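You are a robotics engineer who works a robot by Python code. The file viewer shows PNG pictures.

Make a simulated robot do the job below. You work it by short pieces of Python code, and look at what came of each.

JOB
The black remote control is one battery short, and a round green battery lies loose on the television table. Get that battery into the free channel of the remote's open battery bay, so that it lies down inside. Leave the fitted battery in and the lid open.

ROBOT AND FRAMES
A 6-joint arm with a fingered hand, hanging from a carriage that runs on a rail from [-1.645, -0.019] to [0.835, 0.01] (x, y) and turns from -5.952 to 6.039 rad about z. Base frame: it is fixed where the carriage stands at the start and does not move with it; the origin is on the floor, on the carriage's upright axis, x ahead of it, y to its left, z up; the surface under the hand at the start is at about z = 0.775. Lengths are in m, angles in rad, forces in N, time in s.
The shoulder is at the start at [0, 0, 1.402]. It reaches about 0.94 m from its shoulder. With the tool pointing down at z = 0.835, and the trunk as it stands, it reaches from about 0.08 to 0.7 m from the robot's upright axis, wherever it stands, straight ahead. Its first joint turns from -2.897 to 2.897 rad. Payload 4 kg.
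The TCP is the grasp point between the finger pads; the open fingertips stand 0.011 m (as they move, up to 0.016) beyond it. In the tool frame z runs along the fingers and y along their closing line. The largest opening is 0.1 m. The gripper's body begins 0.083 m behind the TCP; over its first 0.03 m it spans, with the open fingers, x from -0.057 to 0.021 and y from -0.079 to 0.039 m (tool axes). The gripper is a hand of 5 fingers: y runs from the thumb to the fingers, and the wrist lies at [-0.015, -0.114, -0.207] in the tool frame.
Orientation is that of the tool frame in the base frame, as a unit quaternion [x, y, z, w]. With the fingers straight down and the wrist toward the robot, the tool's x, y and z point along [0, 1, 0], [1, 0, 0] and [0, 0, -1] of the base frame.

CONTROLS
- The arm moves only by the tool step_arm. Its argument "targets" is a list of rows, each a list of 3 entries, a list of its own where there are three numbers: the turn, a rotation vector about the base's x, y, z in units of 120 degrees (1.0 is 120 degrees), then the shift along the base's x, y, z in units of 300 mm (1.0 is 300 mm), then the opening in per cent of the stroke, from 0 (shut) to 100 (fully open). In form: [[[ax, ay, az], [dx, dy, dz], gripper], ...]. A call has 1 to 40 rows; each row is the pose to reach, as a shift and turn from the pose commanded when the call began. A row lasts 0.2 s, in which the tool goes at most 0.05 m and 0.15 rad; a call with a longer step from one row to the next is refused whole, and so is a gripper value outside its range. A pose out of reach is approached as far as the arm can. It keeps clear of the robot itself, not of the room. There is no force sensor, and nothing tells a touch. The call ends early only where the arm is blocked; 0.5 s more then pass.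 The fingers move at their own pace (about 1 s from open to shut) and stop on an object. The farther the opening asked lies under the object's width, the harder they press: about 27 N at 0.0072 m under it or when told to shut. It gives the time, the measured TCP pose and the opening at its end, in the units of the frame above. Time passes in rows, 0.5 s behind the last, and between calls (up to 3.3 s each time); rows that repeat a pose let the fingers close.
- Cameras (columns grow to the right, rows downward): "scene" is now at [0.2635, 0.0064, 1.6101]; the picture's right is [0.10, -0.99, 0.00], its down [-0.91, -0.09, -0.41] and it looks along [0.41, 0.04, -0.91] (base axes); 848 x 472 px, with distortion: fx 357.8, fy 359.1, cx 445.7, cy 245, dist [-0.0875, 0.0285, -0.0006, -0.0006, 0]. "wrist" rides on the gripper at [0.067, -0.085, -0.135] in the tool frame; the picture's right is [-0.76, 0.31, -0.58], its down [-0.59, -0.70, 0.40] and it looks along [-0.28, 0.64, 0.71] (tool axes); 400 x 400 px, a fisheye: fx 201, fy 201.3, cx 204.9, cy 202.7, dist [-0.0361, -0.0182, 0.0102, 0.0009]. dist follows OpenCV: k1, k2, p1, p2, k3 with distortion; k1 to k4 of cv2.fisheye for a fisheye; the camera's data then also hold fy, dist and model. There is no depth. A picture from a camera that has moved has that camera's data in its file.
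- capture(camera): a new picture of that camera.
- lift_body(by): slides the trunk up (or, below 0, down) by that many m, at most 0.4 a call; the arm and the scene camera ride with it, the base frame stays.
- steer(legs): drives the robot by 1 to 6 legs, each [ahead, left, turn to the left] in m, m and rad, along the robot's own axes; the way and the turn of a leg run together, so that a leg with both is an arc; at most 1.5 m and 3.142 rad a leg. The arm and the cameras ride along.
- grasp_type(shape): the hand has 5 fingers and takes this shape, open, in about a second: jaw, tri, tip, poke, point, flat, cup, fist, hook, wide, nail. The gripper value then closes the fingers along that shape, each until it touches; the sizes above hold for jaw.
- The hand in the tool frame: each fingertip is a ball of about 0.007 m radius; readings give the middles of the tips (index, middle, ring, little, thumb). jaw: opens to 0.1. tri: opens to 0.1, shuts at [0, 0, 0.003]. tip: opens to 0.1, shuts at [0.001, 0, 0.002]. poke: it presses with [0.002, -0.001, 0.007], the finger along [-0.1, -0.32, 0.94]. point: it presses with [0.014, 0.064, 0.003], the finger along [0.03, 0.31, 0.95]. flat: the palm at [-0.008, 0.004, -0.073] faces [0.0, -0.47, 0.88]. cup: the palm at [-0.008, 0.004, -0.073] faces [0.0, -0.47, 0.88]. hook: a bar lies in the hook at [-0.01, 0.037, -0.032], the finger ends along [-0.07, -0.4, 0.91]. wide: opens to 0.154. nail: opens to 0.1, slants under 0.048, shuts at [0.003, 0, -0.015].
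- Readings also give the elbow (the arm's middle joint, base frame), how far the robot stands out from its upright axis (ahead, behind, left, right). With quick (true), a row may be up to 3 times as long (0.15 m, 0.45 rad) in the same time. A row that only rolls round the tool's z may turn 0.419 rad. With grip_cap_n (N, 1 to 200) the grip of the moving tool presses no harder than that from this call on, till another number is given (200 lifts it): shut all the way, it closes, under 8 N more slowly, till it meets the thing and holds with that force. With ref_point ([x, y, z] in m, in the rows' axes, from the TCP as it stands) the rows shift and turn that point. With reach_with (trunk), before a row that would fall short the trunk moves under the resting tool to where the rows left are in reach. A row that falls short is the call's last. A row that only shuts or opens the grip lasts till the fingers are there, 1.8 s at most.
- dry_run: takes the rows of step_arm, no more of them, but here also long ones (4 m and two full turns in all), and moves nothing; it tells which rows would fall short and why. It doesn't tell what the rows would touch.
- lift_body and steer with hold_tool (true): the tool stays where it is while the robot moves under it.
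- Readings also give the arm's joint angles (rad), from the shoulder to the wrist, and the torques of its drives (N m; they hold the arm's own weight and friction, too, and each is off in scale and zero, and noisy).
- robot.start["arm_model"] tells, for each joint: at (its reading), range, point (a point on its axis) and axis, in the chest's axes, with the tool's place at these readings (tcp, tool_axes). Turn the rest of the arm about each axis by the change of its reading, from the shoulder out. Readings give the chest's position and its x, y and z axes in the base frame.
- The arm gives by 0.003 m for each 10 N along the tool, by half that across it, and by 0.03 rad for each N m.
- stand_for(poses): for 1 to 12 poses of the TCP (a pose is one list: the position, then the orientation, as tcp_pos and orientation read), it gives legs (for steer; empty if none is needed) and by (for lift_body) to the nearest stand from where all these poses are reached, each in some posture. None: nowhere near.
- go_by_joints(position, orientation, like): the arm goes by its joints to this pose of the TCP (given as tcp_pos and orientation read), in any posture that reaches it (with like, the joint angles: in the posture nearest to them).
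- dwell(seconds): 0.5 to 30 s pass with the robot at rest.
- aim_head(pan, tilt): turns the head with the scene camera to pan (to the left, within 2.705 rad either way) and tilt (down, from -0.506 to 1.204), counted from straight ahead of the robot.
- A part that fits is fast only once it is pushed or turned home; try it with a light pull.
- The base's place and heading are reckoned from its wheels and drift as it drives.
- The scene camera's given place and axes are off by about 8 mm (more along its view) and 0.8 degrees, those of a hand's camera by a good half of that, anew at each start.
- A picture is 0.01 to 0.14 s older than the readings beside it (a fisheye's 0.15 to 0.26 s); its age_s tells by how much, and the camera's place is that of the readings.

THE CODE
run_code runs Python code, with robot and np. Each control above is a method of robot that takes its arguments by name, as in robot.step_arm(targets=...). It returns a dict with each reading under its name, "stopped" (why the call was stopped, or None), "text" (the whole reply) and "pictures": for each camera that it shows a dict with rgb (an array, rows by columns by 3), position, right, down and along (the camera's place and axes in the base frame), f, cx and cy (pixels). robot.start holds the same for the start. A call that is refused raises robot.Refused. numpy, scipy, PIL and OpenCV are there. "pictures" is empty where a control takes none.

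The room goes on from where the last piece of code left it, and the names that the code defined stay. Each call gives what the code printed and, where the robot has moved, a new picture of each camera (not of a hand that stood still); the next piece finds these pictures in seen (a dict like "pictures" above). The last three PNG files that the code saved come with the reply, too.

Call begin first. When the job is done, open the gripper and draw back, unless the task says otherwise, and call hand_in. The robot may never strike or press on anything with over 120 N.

Request:
begin()

```text
The code runs in /workdir/runs/start0.
clock: 0.0
tcp_pos: [0.6247, 0.0375, 1.0168]
orientation: [0.707, 0.707, 0.0, 0.0]
opening: 0.1
shape: jaw
fingertips: [[0.0054, 0.0549, 0.0004], [-0.0112, 0.0571, 0.0045], [-0.0275, 0.0569, 0.0003], [-0.0426, 0.0531, -0.0213], [0.0004, -0.058, 0.0034]]
joint angles: [-0.124, 0.52, 0.0, 1.573, 0.559, -1.429, -0.454]
joint torques: [0.51, 18.82, -0.38, 8.9, -0.47, 0.73, 0.15]
elbow: [0.2145, 0.0283, 1.0978]
trunk travel left (down, up): [-0.354, 0.246]
robot x, y, heading: [-0.0019, -0.0029, -0.001]
stands out: [0.696, 0.094, 0.122, 0.094]
chest position: [0.0003, 0.0007, 1.401]
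chest axes: [[1.0, 0.0, 0.0], [0.0, 1.0, 0.0], [0.0, 0.0, 1.0]]
head pan, tilt: [0.099, 1.15]
at 0 s; pictures: scene, wrist
```

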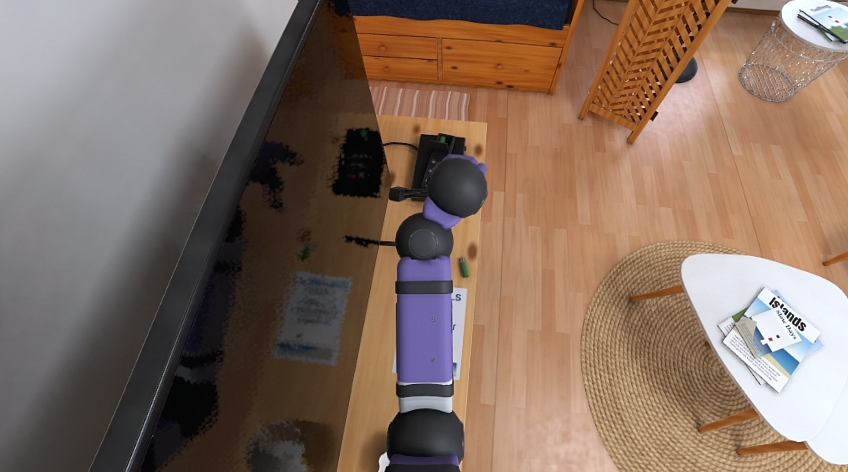

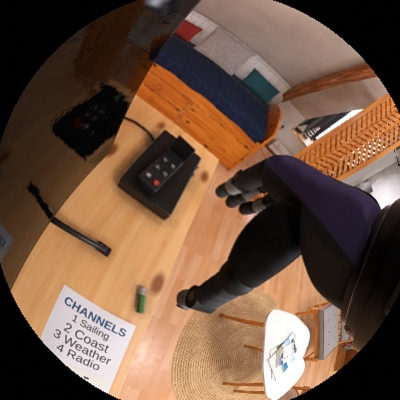

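```python
import cv2, os
from PIL import Image
print(robot.start.keys())
for k,v in robot.start['pictures'].items():
    print(k, {a:(b if a!='rgb' else b.shape) for a,b in v.items()})
print(robot.start['arm_model'])
P=robot.start['pictures']
def save(img,name,box=None,s=3):
    if box is not None:
        img=img[box[1]:box[3],box[0]:box[2]]
    Image.fromarray(cv2.resize(img,None,fx=s,fy=s,interpolation=cv2.INTER_CUBIC)).save(name)
save(P['scene']['rgb'],'s.png',(350,100,530,330),5)
save(P['wrist']['rgb'],'w.png',None,3)
print(os.getcwd(), os.listdir('.'))
```

```text
dict_keys(['stopped', 'text', 'clock', 'tcp_pos', 'orientation', 'opening', 'shape', 'fingertips', 'joint angles', 'joint torques', 'elbow', 'trunk travel left (down, up)', 'robot x, y, heading', 'stands out', 'chest position', 'chest axes', 'head pan, tilt', 'pictures', 'arm_model'])
scene {'position': array([0.2635, 0.0064, 1.6101]), 'right': array([ 0.0996, -0.995 ,  0.    ]), 'down': array([-0.908 , -0.0909, -0.4089]), 'along': array([ 0.4069,  0.0407, -0.9126]), 'f': 357.8, 'cx': 445.7, 'cy': 245.0, 'fy': 359.1, 'dist': array([-0.0875,  0.0285, -0.0006, -0.0006,  0.    ]), 'model': 'radial', 'age_s': 0.036, 'rgb': (472, 848, 3)}
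wrist {'position': array([0.539 , 0.1034, 1.1504]), 'right': array([ 0.3069, -0.758 ,  0.5755]), 'down': array([-0.7045, -0.5875, -0.3981]), 'along': array([ 0.6399, -0.2832, -0.7144]), 'f': 201.0, 'cx': 204.9, 'cy': 202.7, 'fy': 201.3, 'dist': array([-0.0361, -0.0182,  0.0102,  0.0009]), 'model': 'fisheye', 'age_s': 0.23, 'rgb': (400, 400, 3)}
{'at': [-0.12392, 0.52011, 0.0, 1.57289, 0.55816, -1.4303, -0.45448], 'range': [[-2.86234, 2.86234], [-1.15192, 2.16421], [0.0, 0.0], [0.03491, 2.56563], [-1.46608, 1.46608], [-2.00713, 2.00713], [-3.00197, 3.00197]], 'point': [[0.0, 0.0, 0.1028], [0.0, 0.0, 0.0], [0.0549, 0.0068, -0.0966], [0.2154, 0.0268, -0.3034], [0.4487, 0.0559, -0.2113], [0.5108, 0.022, -0.1783], [0.5529, 0.022, -0.2342]], 'axis': [[0.0, 0.0, -1.0], [0.1237, -0.9923, 0.0], [0.0, 0.0, 0.0], [0.1237, -0.9923, 0.0], [0.4951, 0.0617, -0.8667], [-0.3506, -0.8985, -0.2643], [0.6016, 0.0002, -0.7988]], 'slides': [False, False, False, False, False, False, False], 'tcp': [0.6249, 0.037, -0.3852], 'tool_axes': [[-0.0001, 1.0, 0.0001], [1.0, 0.0001, -0.0003], [-0.0003, 0.0001, -1.0]]}
/workdir/runs/start0 ['now.json', '.link', '.new', '.mark', 's.png', 'w.png', '.shown', 'printed.txt', 'pics']
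at 0 s; pictures: s.png, w.png
```

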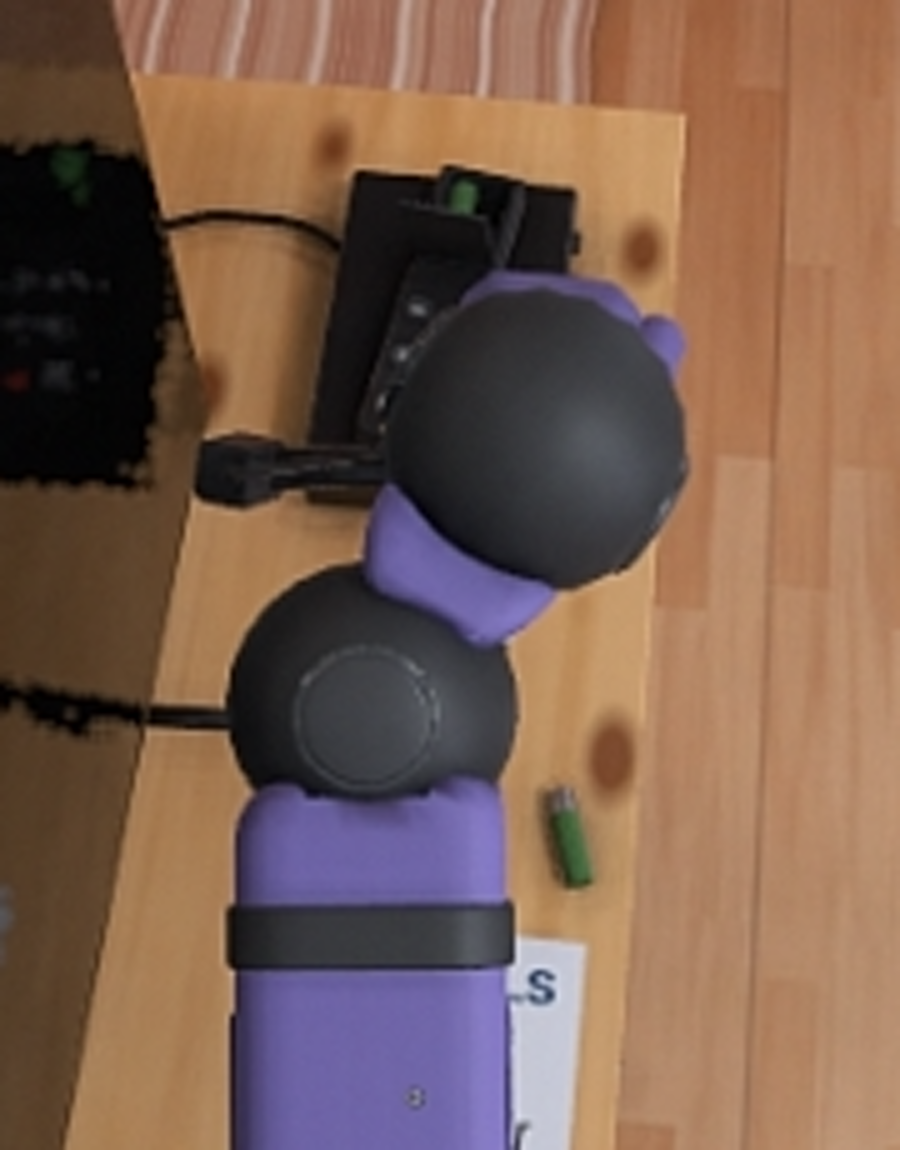

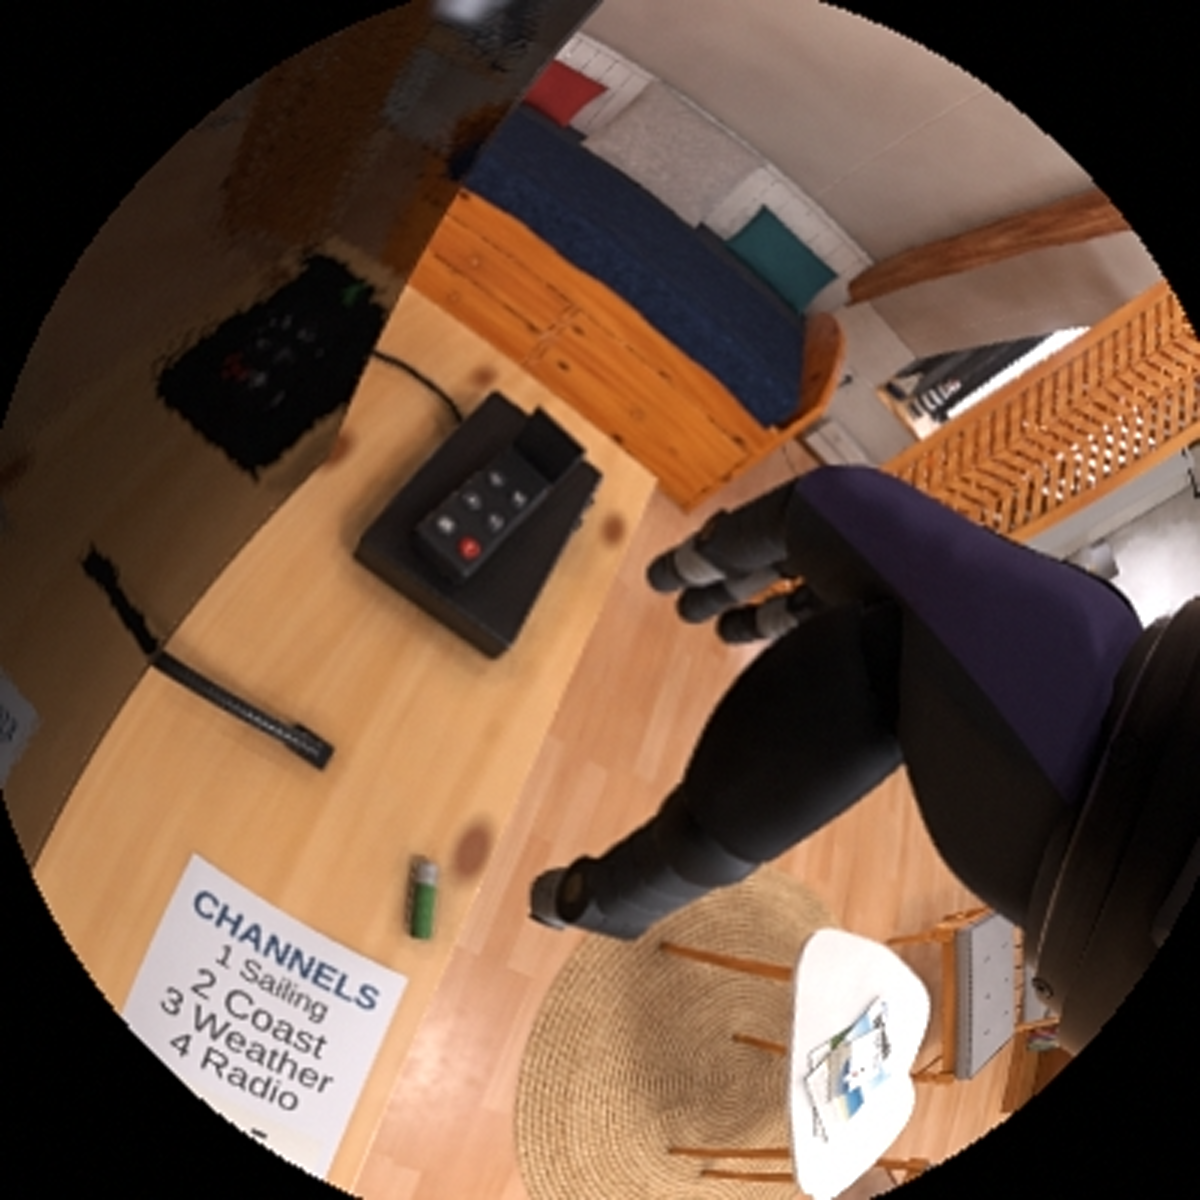

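```python
from scipy.spatial.transform import Rotation as Rot
np.set_printoptions(precision=4,suppress=True)
def Kmat(c): return np.array([[c['f'],0,c['cx']],[0,c['fy'],c['cy']],[0,0,1.]])
def Rc(c): 
    M=np.array([c['right'],c['down'],c['along']]).T
    u,s,vt=np.linalg.svd(M); return u@vt
def ray(c,uv):
    p=np.array(uv,float).reshape(1,1,2)
    if c['model']=='fisheye': q=cv2.fisheye.undistortPoints(p,Kmat(c),np.array(c['dist']))
    else: q=cv2.undistortPointsIter(p,Kmat(c),np.array(c['dist']),None,None,(3,100,1e-9))
    d=Rc(c)@np.array([q[0,0,0],q[0,0,1],1]); return d/np.linalg.norm(d)
def proj(c,X):
    X=np.atleast_2d(np.array(X,float)); p=(X-c['position'])@Rc(c)
    if c['model']=='fisheye':
        r=np.hypot(p[:,0],p[:,1]); th=np.arctan2(r,p[:,2]); k=c['dist']
        td=th*(1+k[0]*th**2+k[1]*th**4+k[2]*th**6+k[3]*th**8)
        return np.c_[c['cx']+c['f']*td*p[:,0]/r, c['cy']+c['fy']*td*p[:,1]/r]
    return cv2.projectPoints(p,np.zeros(3),np.zeros(3),Kmat(c),np.array(c['dist']))[0][:,0]
def onz(c,uv,z):
    d=ray(c,uv); return c['position']+d*(z-c['position'][2])/d[2]
def tri(obs):
    A=np.zeros((3,3));b=np.zeros(3)
    for c,uv in obs:
        d=ray(c,uv);M=np.eye(3)-np.outer(d,d);A+=M;b+=M@c['position']
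    X=np.linalg.solve(A,b)
    return X,[proj(c,X)[0]-np.array(uv) for c,uv in obs]
S0,W0=P['scene'],P['wrist']
sp=lambda x,y:(350+(x+.5)/5-.5,100+(y+.5)/5-.5)
wp=lambda x,y:((x+.5)/3-.5,(y+.5)/3-.5)
for n,a,b in [('bat+',(562,792),(425,860)),('bat-',(578,885),(421,937)),('knot',(611,755),(472,845)),('knot2',(641,248),(612,528)),('corner',(685,115),(657,480)),('paper',(585,944),(406,977)),('knot3',(334,146),(485,377)),('boxfar',(355,172),(497,392))]:
    print(n,tri([(S0,sp(*a)),(W0,wp(*b))]))
print(onz(S0,sp(132,72),.775),onz(W0,wp(158,655),.775),onz(W0,wp(325,755),.775))
```

```text
bat+ (array([ 0.613 , -0.0007,  0.7532]), [array([-0.1047,  0.1074]), array([ 0.1744, -0.0575])])
bat- (array([ 0.5597, -0.0141,  0.7688]), [array([ 0.5848, -0.5152]), array([-0.9346,  0.2428])])
knot (array([ 0.6386, -0.0255,  0.7518]), [array([ 0.3376, -0.4831]), array([-0.6264,  0.3294])])
knot2 (array([ 0.9705, -0.0173,  0.7551]), [array([-0.8176, -1.2301]), array([0.0313, 1.4727])])
corner (array([ 1.0716, -0.0372,  0.7623]), [array([-1.1199, -1.2531]), array([0.2377, 1.5195])])
paper (array([ 0.5306, -0.0191,  0.7624]), [array([ 0.151, -0.114]), array([-0.2271,  0.0419])])
knot3 (array([1.0064, 0.1739, 0.7782]), [array([-1.491 , -0.2758]), array([1.0447, 1.0575])])
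boxfar (array([0.9606, 0.1514, 0.8094]), [array([-0.9486, -0.2867]), array([0.6346, 0.8039])])
[1.0565 0.3034 0.775 ] [0.6143 0.2196 0.775 ] [0.6321 0.093  0.775 ]
at 0 s; pictures: none, as the robot has not moved
```

```python
last=robot.start
G=100
def st(r):
    global last
    last=r
    print({k:(np.round(r[k],4).tolist() if k in r and not isinstance(r[k],str) else r.get(k)) for k in ['clock','tcp_pos','orientation','opening','joint angles','elbow','robot x, y, heading','chest position']}, 'stopped:',r['stopped'])
    return r
def cur(): return np.array(last['tcp_pos']),Rot.from_quat(last['orientation'])
R0=Rot.from_matrix(np.array([[0,1,0],[1,0,0],[0,0,-1.]]).T)
def Ryaw(deg): return Rot.from_euler('z',deg,degrees=True)*R0
def rows_to(p,R=None,g=None,step=0.03,astep=0.12,hold=0):
    p0,Rr=cur()
    if R is None: R=Rr
    if g is None: g=G
    d=np.array(p)-p0; rv=(R*Rr.inv()).as_rotvec()
    n=max(1,int(np.ceil(max(np.linalg.norm(d)/step,np.linalg.norm(rv)/astep))))
    rows=[[(rv*i/n/np.radians(120)).tolist(),(d*i/n/0.3).tolist(),float(g)] for i in range(1,n+1)]
    return rows+[rows[-1]]*hold
def move(p,R=None,g=None,step=0.03,astep=0.12,hold=1,**kw):
    global G
    rows=rows_to(p,R,g,step,astep,hold)
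    if g is not None: G=g
    return st(robot.step_arm(targets=rows,**kw))
print(robot.dry_run(targets=rows_to([0.55,-0.05,1.0],Ryaw(90)))['text'])
print(robot.dry_run(targets=rows_to([0.45,-0.0,0.8],Ryaw(100)))['text'])
print(robot.stand_for(poses=[[0.93,0.08,0.83]+Ryaw(75).as_quat().tolist(),[0.93,0.08,0.95]+Ryaw(75).as_quat().tolist()])['text'])
print(robot.stand_for(poses=[[0.585,-0.01,0.78]+Ryaw(100).as_quat().tolist()])['text'])
```

```text
would fall short: row 1, 2, 3, 4, 5, 6, 7, 8, 9, 10, 11, 12, 13, 14 (row 1: the arm can't take that pose from this posture; short by 0.007 m and 0.087 rad; the last pose is in reach with the trunk moved by 0.05 m; with reach_with the robot looks for a place from which the rows are in reach)
fingertips at the last pose, as now bent (base frame): [[0.544, 0.004, 1.0], [0.561, 0.006, 0.996], [0.578, 0.006, 1.0], [0.593, 0.003, 1.021], [0.55, -0.109, 0.997]]
would fall short: row 1, 2, 3, 8, 9, 10, 11, 12, 13, 14, 15 (row 1: the arm can't take that pose from this posture; short by 0.015 m and 0.087 rad; the last pose is in reach with the trunk moved by 0.05 m; with reach_with the robot looks for a place from which the rows are in reach)
fingertips at the last pose, as now bent (base frame): [[0.435, 0.053, 0.8], [0.451, 0.058, 0.796], [0.468, 0.06, 0.8], [0.483, 0.059, 0.821], [0.46, -0.058, 0.797]]
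legs: [[0.8134, 0.0096, 0.0]]
by: 0.2
legs: [[0.5134, 0.0061, 0.0]]
by: 0.1
at 0 s; pictures: scene, wrist
```

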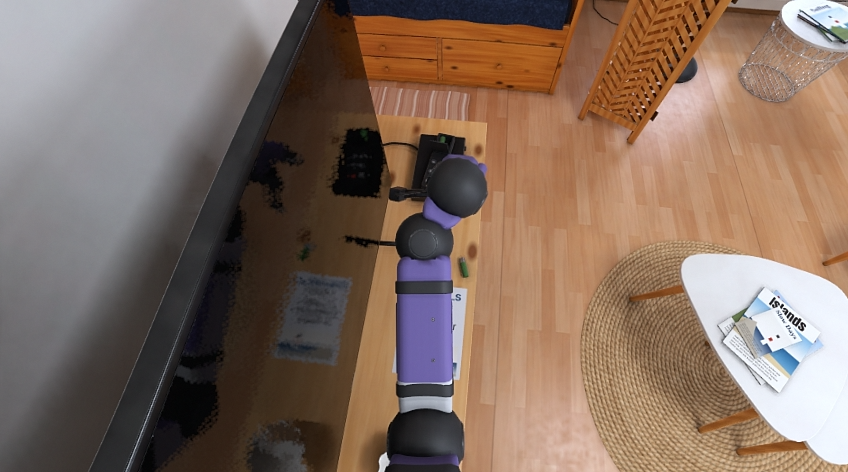

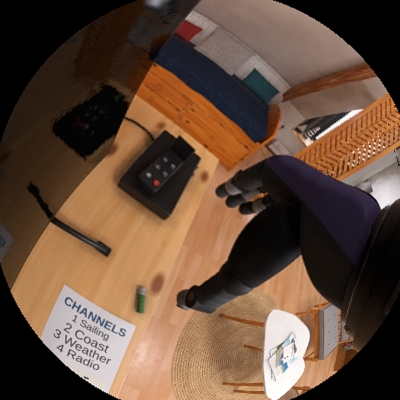

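```python
from scipy.optimize import least_squares
AM=robot.start['arm_model']
q0=np.array(AM['at']);RNG=np.array(AM['range']);PT=np.array(AM['point']);AX=np.array(AM['axis'])
T0=np.eye(4);T0[:3,:3]=Rot.from_matrix(np.array(AM['tool_axes']).T).as_matrix();T0[:3,3]=AM['tcp']
def fk(q,pts=False):
    T=np.eye(4);out=[]
    for i in range(7):
        out.append(T[:3,:3]@PT[i]+T[:3,3])
        if i==2: continue
        Rm=Rot.from_rotvec(AX[i]/np.linalg.norm(AX[i])*(q[i]-q0[i])).as_matrix()
        M=np.eye(4);M[:3,:3]=Rm;M[:3,3]=PT[i]-Rm@PT[i];T=T@M
    T=T@T0
    return (T,np.array(out)) if pts else T
idx=[0,1,3,4,5,6]
def ik(p,R,chest,head=0,seed=None):
    Rh=Rot.from_euler('z',head)
    pl=Rh.inv().apply(np.array(p)-chest);Rl=Rh.inv()*R
    def full(x):
        q=np.zeros(7);q[idx]=x;return q
    def f(x):
        T=fk(full(x));return np.r_[T[:3,3]-pl,0.3*(Rot.from_matrix(T[:3,:3])*Rl.inv()).as_rotvec()]
    x0=np.clip((q0 if seed is None else np.array(seed))[idx],RNG[idx,0]+1e-3,RNG[idx,1]-1e-3)
    s=least_squares(f,x0,bounds=(RNG[idx,0],RNG[idx,1]))
    return full(s.x),np.linalg.norm(s.fun)
for yaw in (0,30,60,75,90,105):
  for dx,dz in [(0.6,-0.4),(0.5,-0.4),(0.4,-0.4),(0.3,-0.4),(0.5,-0.6),(0.4,-0.6),(0.3,-0.6),(0.2,-0.6),(0.4,-0.7),(0.3,-0.7),(0.2,-0.7),(0.15,-0.78)]:
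    q,e=ik([dx,0.05,dz],Ryaw(yaw),np.zeros(3))
    print(yaw,dx,dz,np.round(q,2),round(e,4))
```

```text
0 0.6 -0.4 [-0.19  0.47  0.    1.63  0.79 -1.41 -0.64] 0.0
0 0.5 -0.4 [-0.    0.19  0.    2.03 -0.45 -1.58  0.45] 0.0
0 0.4 -0.4 [-0.03 -0.06  0.    2.33 -0.34 -1.63  0.36] 0.0
0 0.3 -0.4 [-0.02 -0.33  0.    2.57 -0.43 -1.59  0.44] 0.0043
0 0.5 -0.6 [-0.11  0.06  0.    1.55  0.12 -0.96 -0.01] 0.0
0 0.4 -0.6 [-0.17 -0.21  0.    1.83  0.18 -0.97 -0.01] 0.0
0 0.3 -0.6 [-0.31 -0.47  0.    2.02  0.3  -0.9   0.01] 0.0
0 0.2 -0.6 [-1.15 -0.72  0.    2.11  0.96 -0.84  0.24] 0.0
0 0.4 -0.7 [-0.15 -0.15  0.    1.46  0.12 -0.67  0.05] 0.0
0 0.3 -0.7 [-0.27 -0.4   0.    1.66  0.2  -0.62  0.1 ] 0.0
0 0.2 -0.7 [-0.87 -0.62  0.    1.75  0.59 -0.59  0.41] 0.0
0 0.15 -0.78 [-2.86 -0.68  0.    1.4   0.63 -1.29  2.31] 0.002
30 0.6 -0.4 [-0.13  0.65  0.    1.49  1.47 -1.78 -1.8 ] 0.0358
30 0.5 -0.4 [-0.14  0.36  0.    1.88  1.29 -1.81 -1.6 ] 0.0
30 0.4 -0.4 [-0.15  0.07  0.    2.26  0.99 -1.84 -1.28] 0.0
30 0.3 -0.4 [-0.21 -0.21  0.    2.54  0.93 -1.81 -1.17] 0.0
30 0.5 -0.6 [ 0.17  0.16  0.    1.43 -0.71 -0.94  0.02] 0.0
30 0.4 -0.6 [ 0.25 -0.1   0.    1.73 -0.83 -0.96  0.07] 0.0
30 0.3 -0.6 [-0.3  -0.12  0.    2.1   1.47 -1.68 -1.68] 0.098
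30 0.2 -0.6 [ 0.93 -0.61  0.    2.07 -1.31 -0.9  -0.18] 0.0
30 0.4 -0.7 [ 0.2  -0.07  0.    1.37 -0.55 -0.71 -0.23] 0.0
30 0.3 -0.7 [ 0.32 -0.33  0.    1.59 -0.62 -0.7  -0.29] 0.0
30 0.2 -0.7 [ 0.75 -0.56  0.    1.7  -0.86 -0.71 -0.55] 0.0
30 0.15 -0.78 [-1.87 -0.68  0.    1.38  0.7  -0.42  0.96] 0.0
60 0.6 -0.4 [-0.08  0.77  0.    1.22  1.47 -2.01 -2.34] 0.0352
60 0.5 -0.4 [-0.1   0.45  0.    1.71  1.25 -2.01 -2.04] 0.033
60 0.4 -0.4 [-0.14  0.14  0.    2.14  1.09 -2.01 -1.82] 0.0424
60 0.3 -0.4 [-0.2  -0.14  0.    2.45  1.05 -2.01 -1.73] 0.0395
60 0.5 -0.6 [ 0.28  0.41  0.    1.06 -1.2  -0.89 -0.17] 0.0
60 0.4 -0.6 [ 0.37  0.15  0.    1.44 -1.45 -0.93  0.04] 0.0
60 0.3 -0.6 [-0.11 -0.04  0.    1.91  1.47 -2.01 -2.37] 0.0698
60 0.2 -0.6 [-0.12 -0.27  0.    2.12  1.47 -2.01 -2.36] 0.076
60 0.4 -0.7 [ 0.34  0.15  0.    1.08 -1.02 -0.8  -0.49] 0.0
60 0.3 -0.7 [ 0.49 -0.11  0.    1.38 -1.17 -0.86 -0.48] 0.0
60 0.2 -0.7 [ 0.83 -0.34  0.    1.54 -1.37 -0.94 -0.62] 0.0
60 0.15 -0.78 [ 1.1  -0.36  0.    1.23 -1.09 -0.97 -1.25] 0.0
75 0.6 -0.4 [-0.09  0.87  0.    1.01  1.47 -2.01 -2.6 ] 0.0512
75 0.5 -0.4 [-0.13  0.49  0.    1.61  1.19 -2.01 -2.21] 0.0669
75 0.4 -0.4 [-0.19  0.15  0.    2.08  1.06 -2.01 -1.99] 0.0783
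75 0.3 -0.4 [-0.26 -0.15  0.    2.42  1.04 -2.01 -1.9 ] 0.0739
75 0.5 -0.6 [ 0.29  0.56  0.    0.78 -1.3  -0.9  -0.37] 0.0
75 0.4 -0.6 [-0.12  0.23  0.    1.54  1.47 -2.01 -2.63] 0.0701
75 0.3 -0.6 [-0.16 -0.02  0.    1.83  1.47 -2.01 -2.57] 0.0603
75 0.2 -0.6 [-0.2  -0.26  0.    2.07  1.47 -2.01 -2.54] 0.0641
75 0.4 -0.7 [ 0.35  0.29  0.    0.87 -1.14 -0.85 -0.65] 0.0
75 0.3 -0.7 [ 0.49  0.01  0.    1.23 -1.35 -0.92 -0.56] 0.0
75 0.2 -0.7 [ 0.71 -0.23  0.    1.44 -1.47 -1.   -0.66] 0.0084
75 0.15 -0.78 [ 0.94 -0.27  0.    1.17 -1.16 -1.03 -1.27] 0.0
90 0.6 -0.4 [-0.1   1.01  0.    0.7   1.47 -2.01 -2.9 ] 0.0632
90 0.5 -0.4 [-0.15  0.57  0.    1.41  1.15 -2.01 -2.43] 0.0948
90 0.4 -0.4 [-0.22  0.16  0.    2.02  1.   -2.01 -2.16] 0.1111
90 0.3 -0.4 [-0.32 -0.16  0.    2.39  1.   -2.01 -2.06] 0.1063
90 0.5 -0.6 [ 0.27  0.75  0.    0.4  -1.26 -0.92 -0.71] 0.0
90 0.4 -0.6 [-0.14  0.29  0.    1.39  1.47 -2.01 -2.88] 0.0659
90 0.3 -0.6 [-0.19  0.    0.    1.73  1.47 -2.01 -2.8 ] 0.0606
90 0.2 -0.6 [-0.27 -0.25  0.    2.    1.47 -2.01 -2.73] 0.0603
90 0.4 -0.7 [ 0.33  0.44  0.    0.61 -1.18 -0.91 -0.88] 0.0
90 0.3 -0.7 [ 0.44  0.13  0.    1.06 -1.47 -0.99 -0.66] 0.0005
90 0.2 -0.7 [ 0.58 -0.15  0.    1.32 -1.47 -1.05 -0.78] 0.0256
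90 0.15 -0.78 [ 0.8  -0.19  0.    1.09 -1.21 -1.1  -1.31] 0.0
105 0.6 -0.4 [-0.11  1.08  0.    0.54  1.3  -2.01 -3.  ] 0.0676
105 0.5 -0.4 [-0.12  1.09  0.    0.39  1.3  -2.01 -3.  ] 0.0936
105 0.4 -0.4 [-0.24  0.18  0.    1.93  0.92 -2.01 -2.34] 0.1396
105 0.3 -0.4 [-0.36 -0.17  0.    2.35  0.93 -2.01 -2.22] 0.1356
105 0.5 -0.6 [ 0.23  0.92  0.    0.03 -1.12 -0.95 -1.11] 0.0115
105 0.4 -0.6 [-0.16  0.34  0.    1.26  1.35 -2.01 -3.  ] 0.0659
105 0.3 -0.6 [-0.21  0.04  0.    1.61  1.41 -2.01 -3.  ] 0.0666
105 0.2 -0.6 [-0.32 -0.24  0.    1.92  1.47 -2.01 -2.94] 0.064
105 0.4 -0.7 [ 0.28  0.63  0.    0.24 -1.07 -0.94 -1.24] 0.0
105 0.3 -0.7 [ 0.38  0.26  0.    0.83 -1.47 -1.07 -0.87] 0.0092
105 0.2 -0.7 [ 0.48 -0.05  0.    1.15 -1.47 -1.12 -0.94] 0.0391
105 0.15 -0.78 [ 0.66 -0.11  0.    1.01 -1.25 -1.18 -1.37] 0.0
at 0 s; pictures: none, as the robot has not moved
```

```python
r=st(robot.steer(legs=[[0.39,0.0046,0]]))
def snap(cam):
    r=robot.capture(camera=cam); return r['pictures'][cam]
W1=snap('wrist');S1=snap('scene')
save(W1['rgb'],'w.png',None,3)
print(W1['position'],S1['position'])
```

```text
{'clock': 2.6, 'tcp_pos': [1.0188, 0.0433, 1.0166], 'orientation': [0.706, 0.708, 0.0, 0.0], 'opening': 0.1, 'joint angles': [-0.124, 0.52, 0.0, 1.573, 0.559, -1.431, -0.456], 'elbow': [0.607, 0.0306, 1.1], 'robot x, y, heading': [0.3912, 0.0018, 0.004], 'chest position': [0.3939, 0.0042, 1.402]} stopped: None
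[0.9328 0.1076 1.1505] [0.6568 0.0116 1.6101]
at 3 s; pictures: scene, wrist, w.png
```

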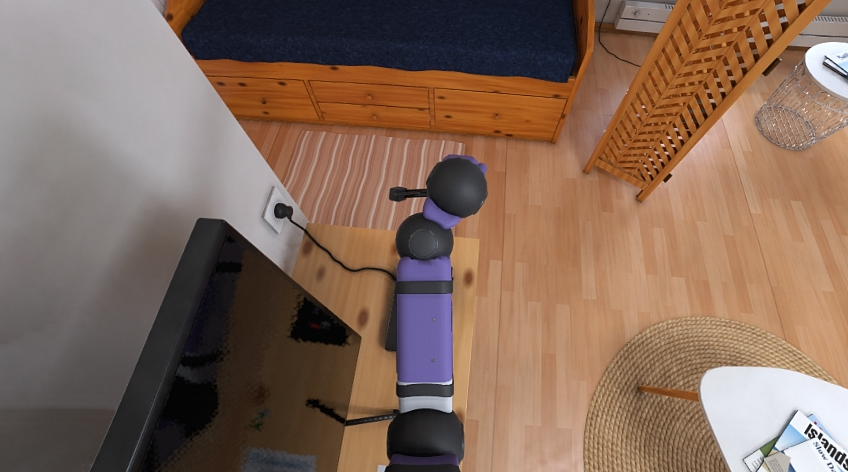

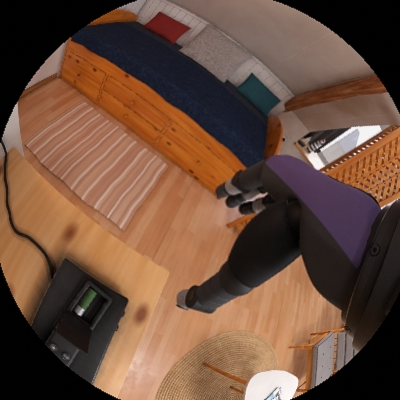

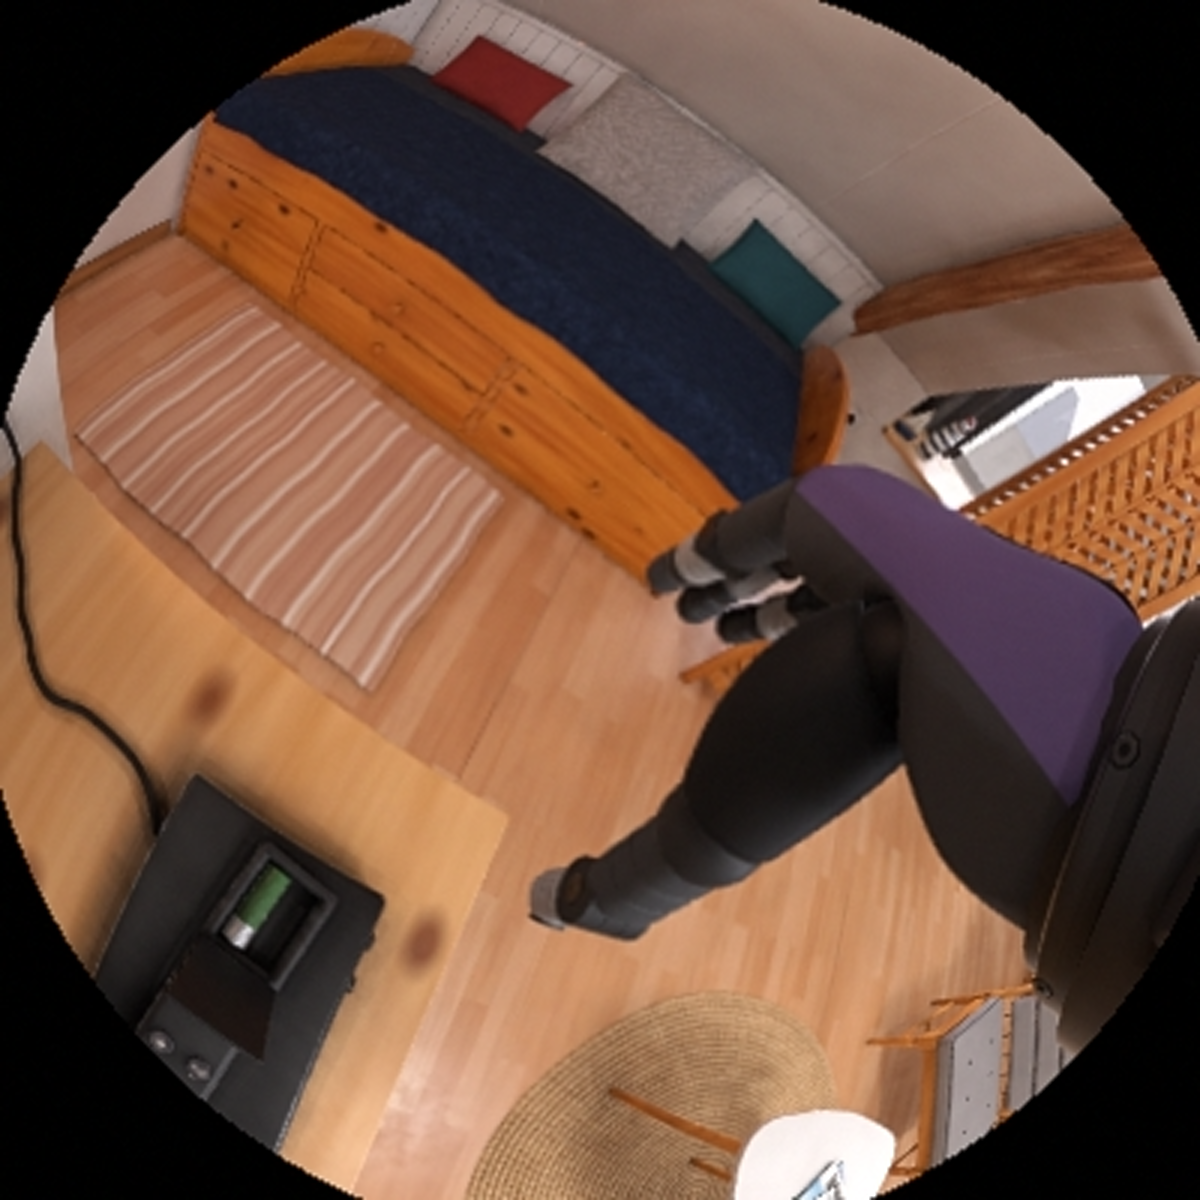

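```python
r=st(robot.lift_body(by=0.17,hold_tool=True))
r=st(robot.steer(legs=[[0.22,0.0026,0]],hold_tool=True))
print(robot.dry_run(targets=rows_to([0.97,0.06,0.95],Ryaw(75)))['text'])
print(robot.dry_run(targets=rows_to([0.97,0.06,0.95],Ryaw(0)))['text'])
ch=np.array(last['chest position'])
for p in ([0.97,0.06,0.95],[0.93,0.07,0.9],[0.93,0.07,0.83]):
    print(ik(p,Ryaw(75),ch,seed=[0.3,0,0,1.3,-1,-0.9,-0.5]))
```

```text
{'clock': 5.7, 'tcp_pos': [1.0191, 0.0428, 1.0145], 'orientation': [0.706, 0.708, 0.0, 0.0], 'opening': 0.1, 'joint angles': [-0.051, 0.41, 0.0, 1.204, 0.054, -0.969, -0.003], 'elbow': [0.5779, 0.0162, 1.2449], 'robot x, y, heading': [0.3917, 0.0019, 0.004], 'chest position': [0.3922, 0.0045, 1.5705]} stopped: None
{'clock': 10.7, 'tcp_pos': [1.0169, 0.0411, 1.0163], 'orientation': [0.707, 0.707, 0.0, 0.0], 'opening': 0.1, 'joint angles': [-0.105, -0.201, 0.0, 1.957, 0.141, -1.11, -0.044], 'elbow': [0.575, 0.0005, 1.1988], 'robot x, y, heading': [0.6153, 0.0088, 0.001], 'chest position': [0.6116, 0.0076, 1.5704]} stopped: None
would fall short: row 10, 11 (row 10: joint 4 at its end (1 is at the shoulder); short by 0.008 m and 0.14 rad; the last pose is in reach with the trunk moved by 0.05 m; with reach_with the robot looks for a place from which the rows are in reach)
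fingertips at the last pose, as now bent (base frame): [[0.978, 0.115, 0.95], [0.995, 0.113, 0.946], [1.012, 0.108, 0.95], [1.025, 0.1, 0.971], [0.955, 0.004, 0.947]]
every row is in reach
fingertips at the last pose, as now bent (base frame): [[1.025, 0.066, 0.95], [1.027, 0.049, 0.946], [1.027, 0.032, 0.95], [1.023, 0.017, 0.971], [0.912, 0.06, 0.947]]
(array([ 0.3706,  0.1278,  0.    ,  1.3349, -1.4661, -0.9336, -0.2336]), np.float64(0.023236278052740113))
(array([ 0.423 ,  0.0394,  0.    ,  1.3084, -1.4332, -0.9277, -0.3722]), np.float64(1.953177191315829e-08))
(array([ 0.3975,  0.0752,  0.    ,  1.0094, -1.1033, -0.8394, -0.7653]), np.float64(5.348358671083013e-12))
at 11 s; pictures: scene, wrist
```

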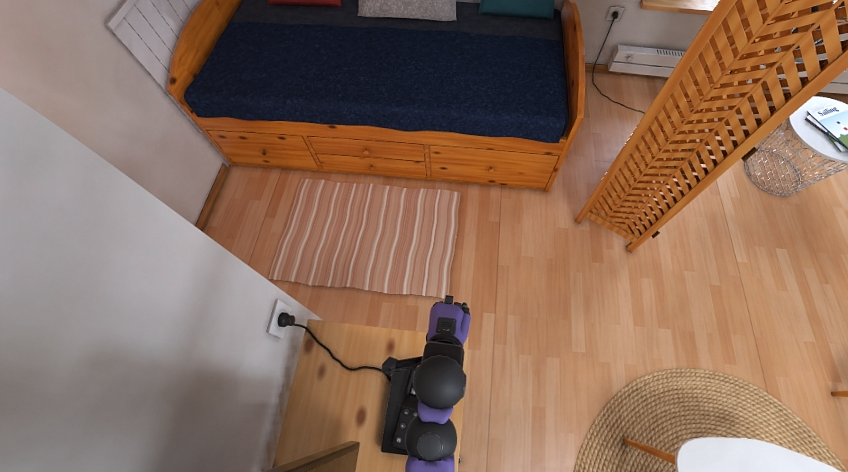

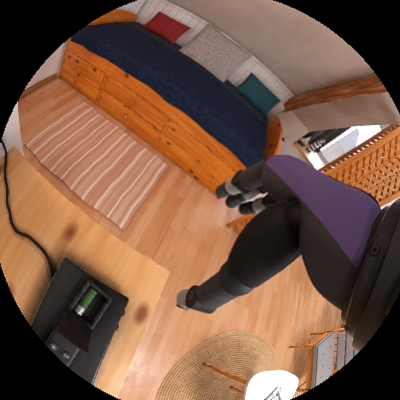

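```python
r=st(robot.lift_body(by=0.05,hold_tool=True))
ch=np.array(last['chest position'])
for p in ([0.97,0.06,0.95],[0.93,0.07,0.9],[0.93,0.07,0.83]):
    print(ik(p,Ryaw(75),ch,seed=[0.3,0,0,1.3,-1,-0.9,-0.5]))
V={}
def view(name):
    robot.dwell(seconds=0.5)
    c=snap('wrist'); c=dict(c); c['tcp']=cur(); V[name]=c; return c
def rect(c,center,half=0.06,z=None,n=900,yaw=0,gamma=0.6):
    # top view on plane z; picture up = +x (turned by yaw), left = +y
    z=center[2] if z is None else z
    a=np.linspace(half,-half,n); U,Vv=np.meshgrid(a,a,indexing='ij')
    cy,sy=np.cos(np.radians(yaw)),np.sin(np.radians(yaw))
    X=np.c_[center[0]+(U*cy-Vv*sy).ravel(),center[1]+(U*sy+Vv*cy).ravel(),np.full(n*n,z)]
    uv=proj(c,X).reshape(n,n,2).astype(np.float32)
    im=cv2.remap(c['rgb'],uv[...,0],uv[...,1],cv2.INTER_CUBIC)
    return (255*(im/255.)**gamma).astype(np.uint8)
def crop(c,X,h=50,s=9,gamma=0.6):
    u,v=np.round(proj(c,X)[0]).astype(int)
    pad=np.pad(c['rgb'],((200,200),(200,200),(0,0)))
    im=pad[v-h+200:v+h+200,u-h+200:u+h+200]
    im=cv2.resize(im,None,fx=s,fy=s,interpolation=cv2.INTER_CUBIC)
    return (255*(im/255.)**gamma).astype(np.uint8),(u-h,v-h,s)
move([0.99,0.03,0.92],Ryaw(0))
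c=view('a')
im,o=crop(c,[0.93,0.08,0.83],60,8);Image.fromarray(im).save('a.png');print(o)
```

```text
{'clock': 12.0, 'tcp_pos': [1.0171, 0.0406, 1.0162], 'orientation': [0.707, 0.707, 0.0, 0.0], 'opening': 0.1, 'joint angles': [-0.093, -0.202, 0.0, 1.813, 0.098, -0.965, -0.007], 'elbow': [0.5739, 0.0033, 1.2493], 'robot x, y, heading': [0.6153, 0.0088, 0.001], 'chest position': [0.6119, 0.0071, 1.6191]} stopped: None
(array([ 0.3985,  0.1498,  0.    ,  1.1747, -1.3802, -0.9183, -0.4088]), np.float64(4.593665930837263e-11))
(array([ 0.4063,  0.0537,  0.    ,  1.1139, -1.1972, -0.8768, -0.6518]), np.float64(1.718762186643499e-10))
(array([ 0.3684,  0.1693,  0.    ,  0.6914, -0.903 , -0.7042, -1.0165]), np.float64(3.642060478321081e-13))
{'clock': 13.2, 'tcp_pos': [0.9883, 0.0314, 0.9195], 'orientation': [0.707, 0.707, 0.0, 0.0], 'opening': 0.1, 'joint angles': [-0.051, -0.22, 0.0, 1.524, 0.037, -0.658, 0.017], 'elbow': [0.5665, 0.0056, 1.2479], 'robot x, y, heading': [0.6153, 0.0088, 0.001], 'chest position': [0.6119, 0.0071, 1.6191]} stopped: None
(np.int64(44), np.int64(218), 8)
at 14 s; pictures: scene, wrist, a.png
```

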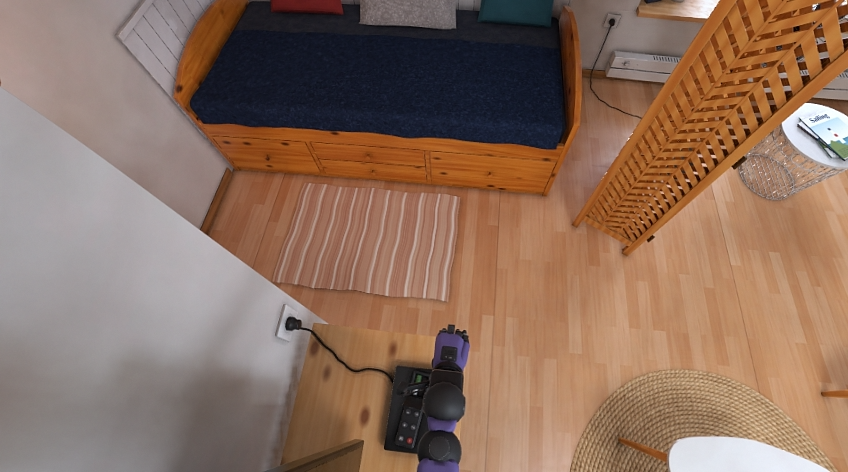

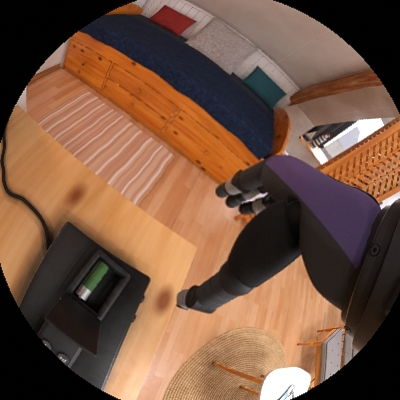

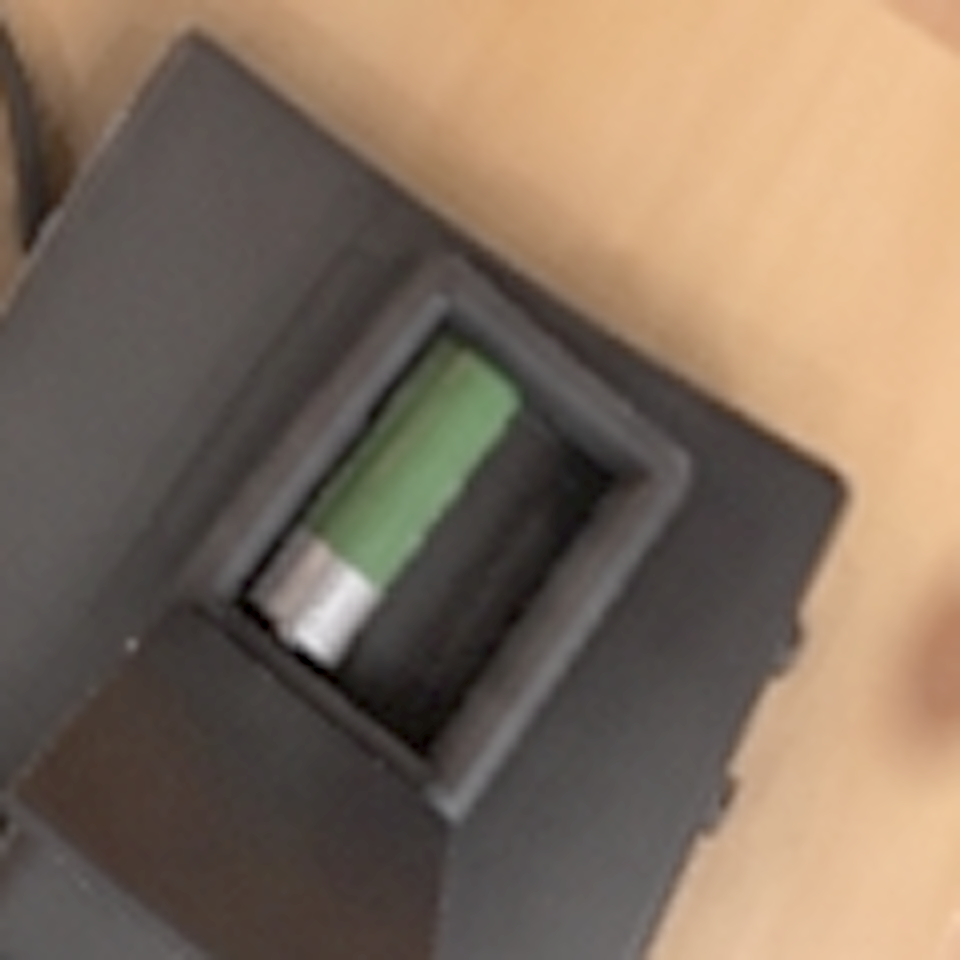

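```python
B0=[0.93,0.08,0.83]
offs={'a':o}
for n,p,yw in [('b',[0.96,0.06,0.93],38),('c',[0.94,0.075,0.92],77),('d',[0.97,0.13,0.92],77)]:
    d=robot.dry_run(targets=rows_to(p,Ryaw(yw)))['text'];print(d[:80])
    if not d.startswith('every'): break
    move(p,Ryaw(yw))
    c=view(n)
    im,o=crop(c,B0,60,8);Image.fromarray(im).save(n+'.png');offs[n]=o;print(o)
```

```text
every row is in reach
fingertips at the last pose, as now bent (base frame): [[1
{'clock': 15.5, 'tcp_pos': [0.9617, 0.0587, 0.9302], 'orientation': [0.438, 0.899, 0.001, 0.0], 'opening': 0.1, 'joint angles': [0.316, -0.162, 0.0, 1.494, -0.771, -0.768, -0.278], 'elbow': [0.5915, 0.015, 1.2444], 'robot x, y, heading': [0.6153, 0.0088, 0.001], 'chest position': [0.612, 0.0071, 1.6191]} stopped: None
(np.int64(70), np.int64(193), 8)
every row is in reach
fingertips at the last pose, as now bent (base frame): [[0
{'clock': 17.7, 'tcp_pos': [0.9386, 0.0758, 0.9202], 'orientation': [0.113, 0.994, -0.004, -0.001], 'opening': 0.1, 'joint angles': [0.379, 0.075, 0.0, 1.168, -1.288, -0.909, -0.543], 'elbow': [0.6742, -0.0193, 1.2502], 'robot x, y, heading': [0.6153, 0.0088, 0.001], 'chest position': [0.6119, 0.0071, 1.6191]} stopped: None
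(np.int64(96), np.int64(192), 8)
every row is in reach
fingertips at the last pose, as now bent (base frame): [[0
{'clock': 19.3, 'tcp_pos': [0.9715, 0.1302, 0.9196], 'orientation': [0.115, 0.993, 0.001, 0.0], 'opening': 0.1, 'joint angles': [0.18, 0.126, 0.0, 1.112, -1.122, -0.836, -0.513], 'elbow': [0.6941, -0.0075, 1.2556], 'robot x, y, heading': [0.6153, 0.0088, 0.001], 'chest position': [0.6119, 0.0071, 1.6191]} stopped: None
(np.int64(60), np.int64(227), 8)
at 20 s; pictures: scene, wrist, b.png, c.png, d.png
```

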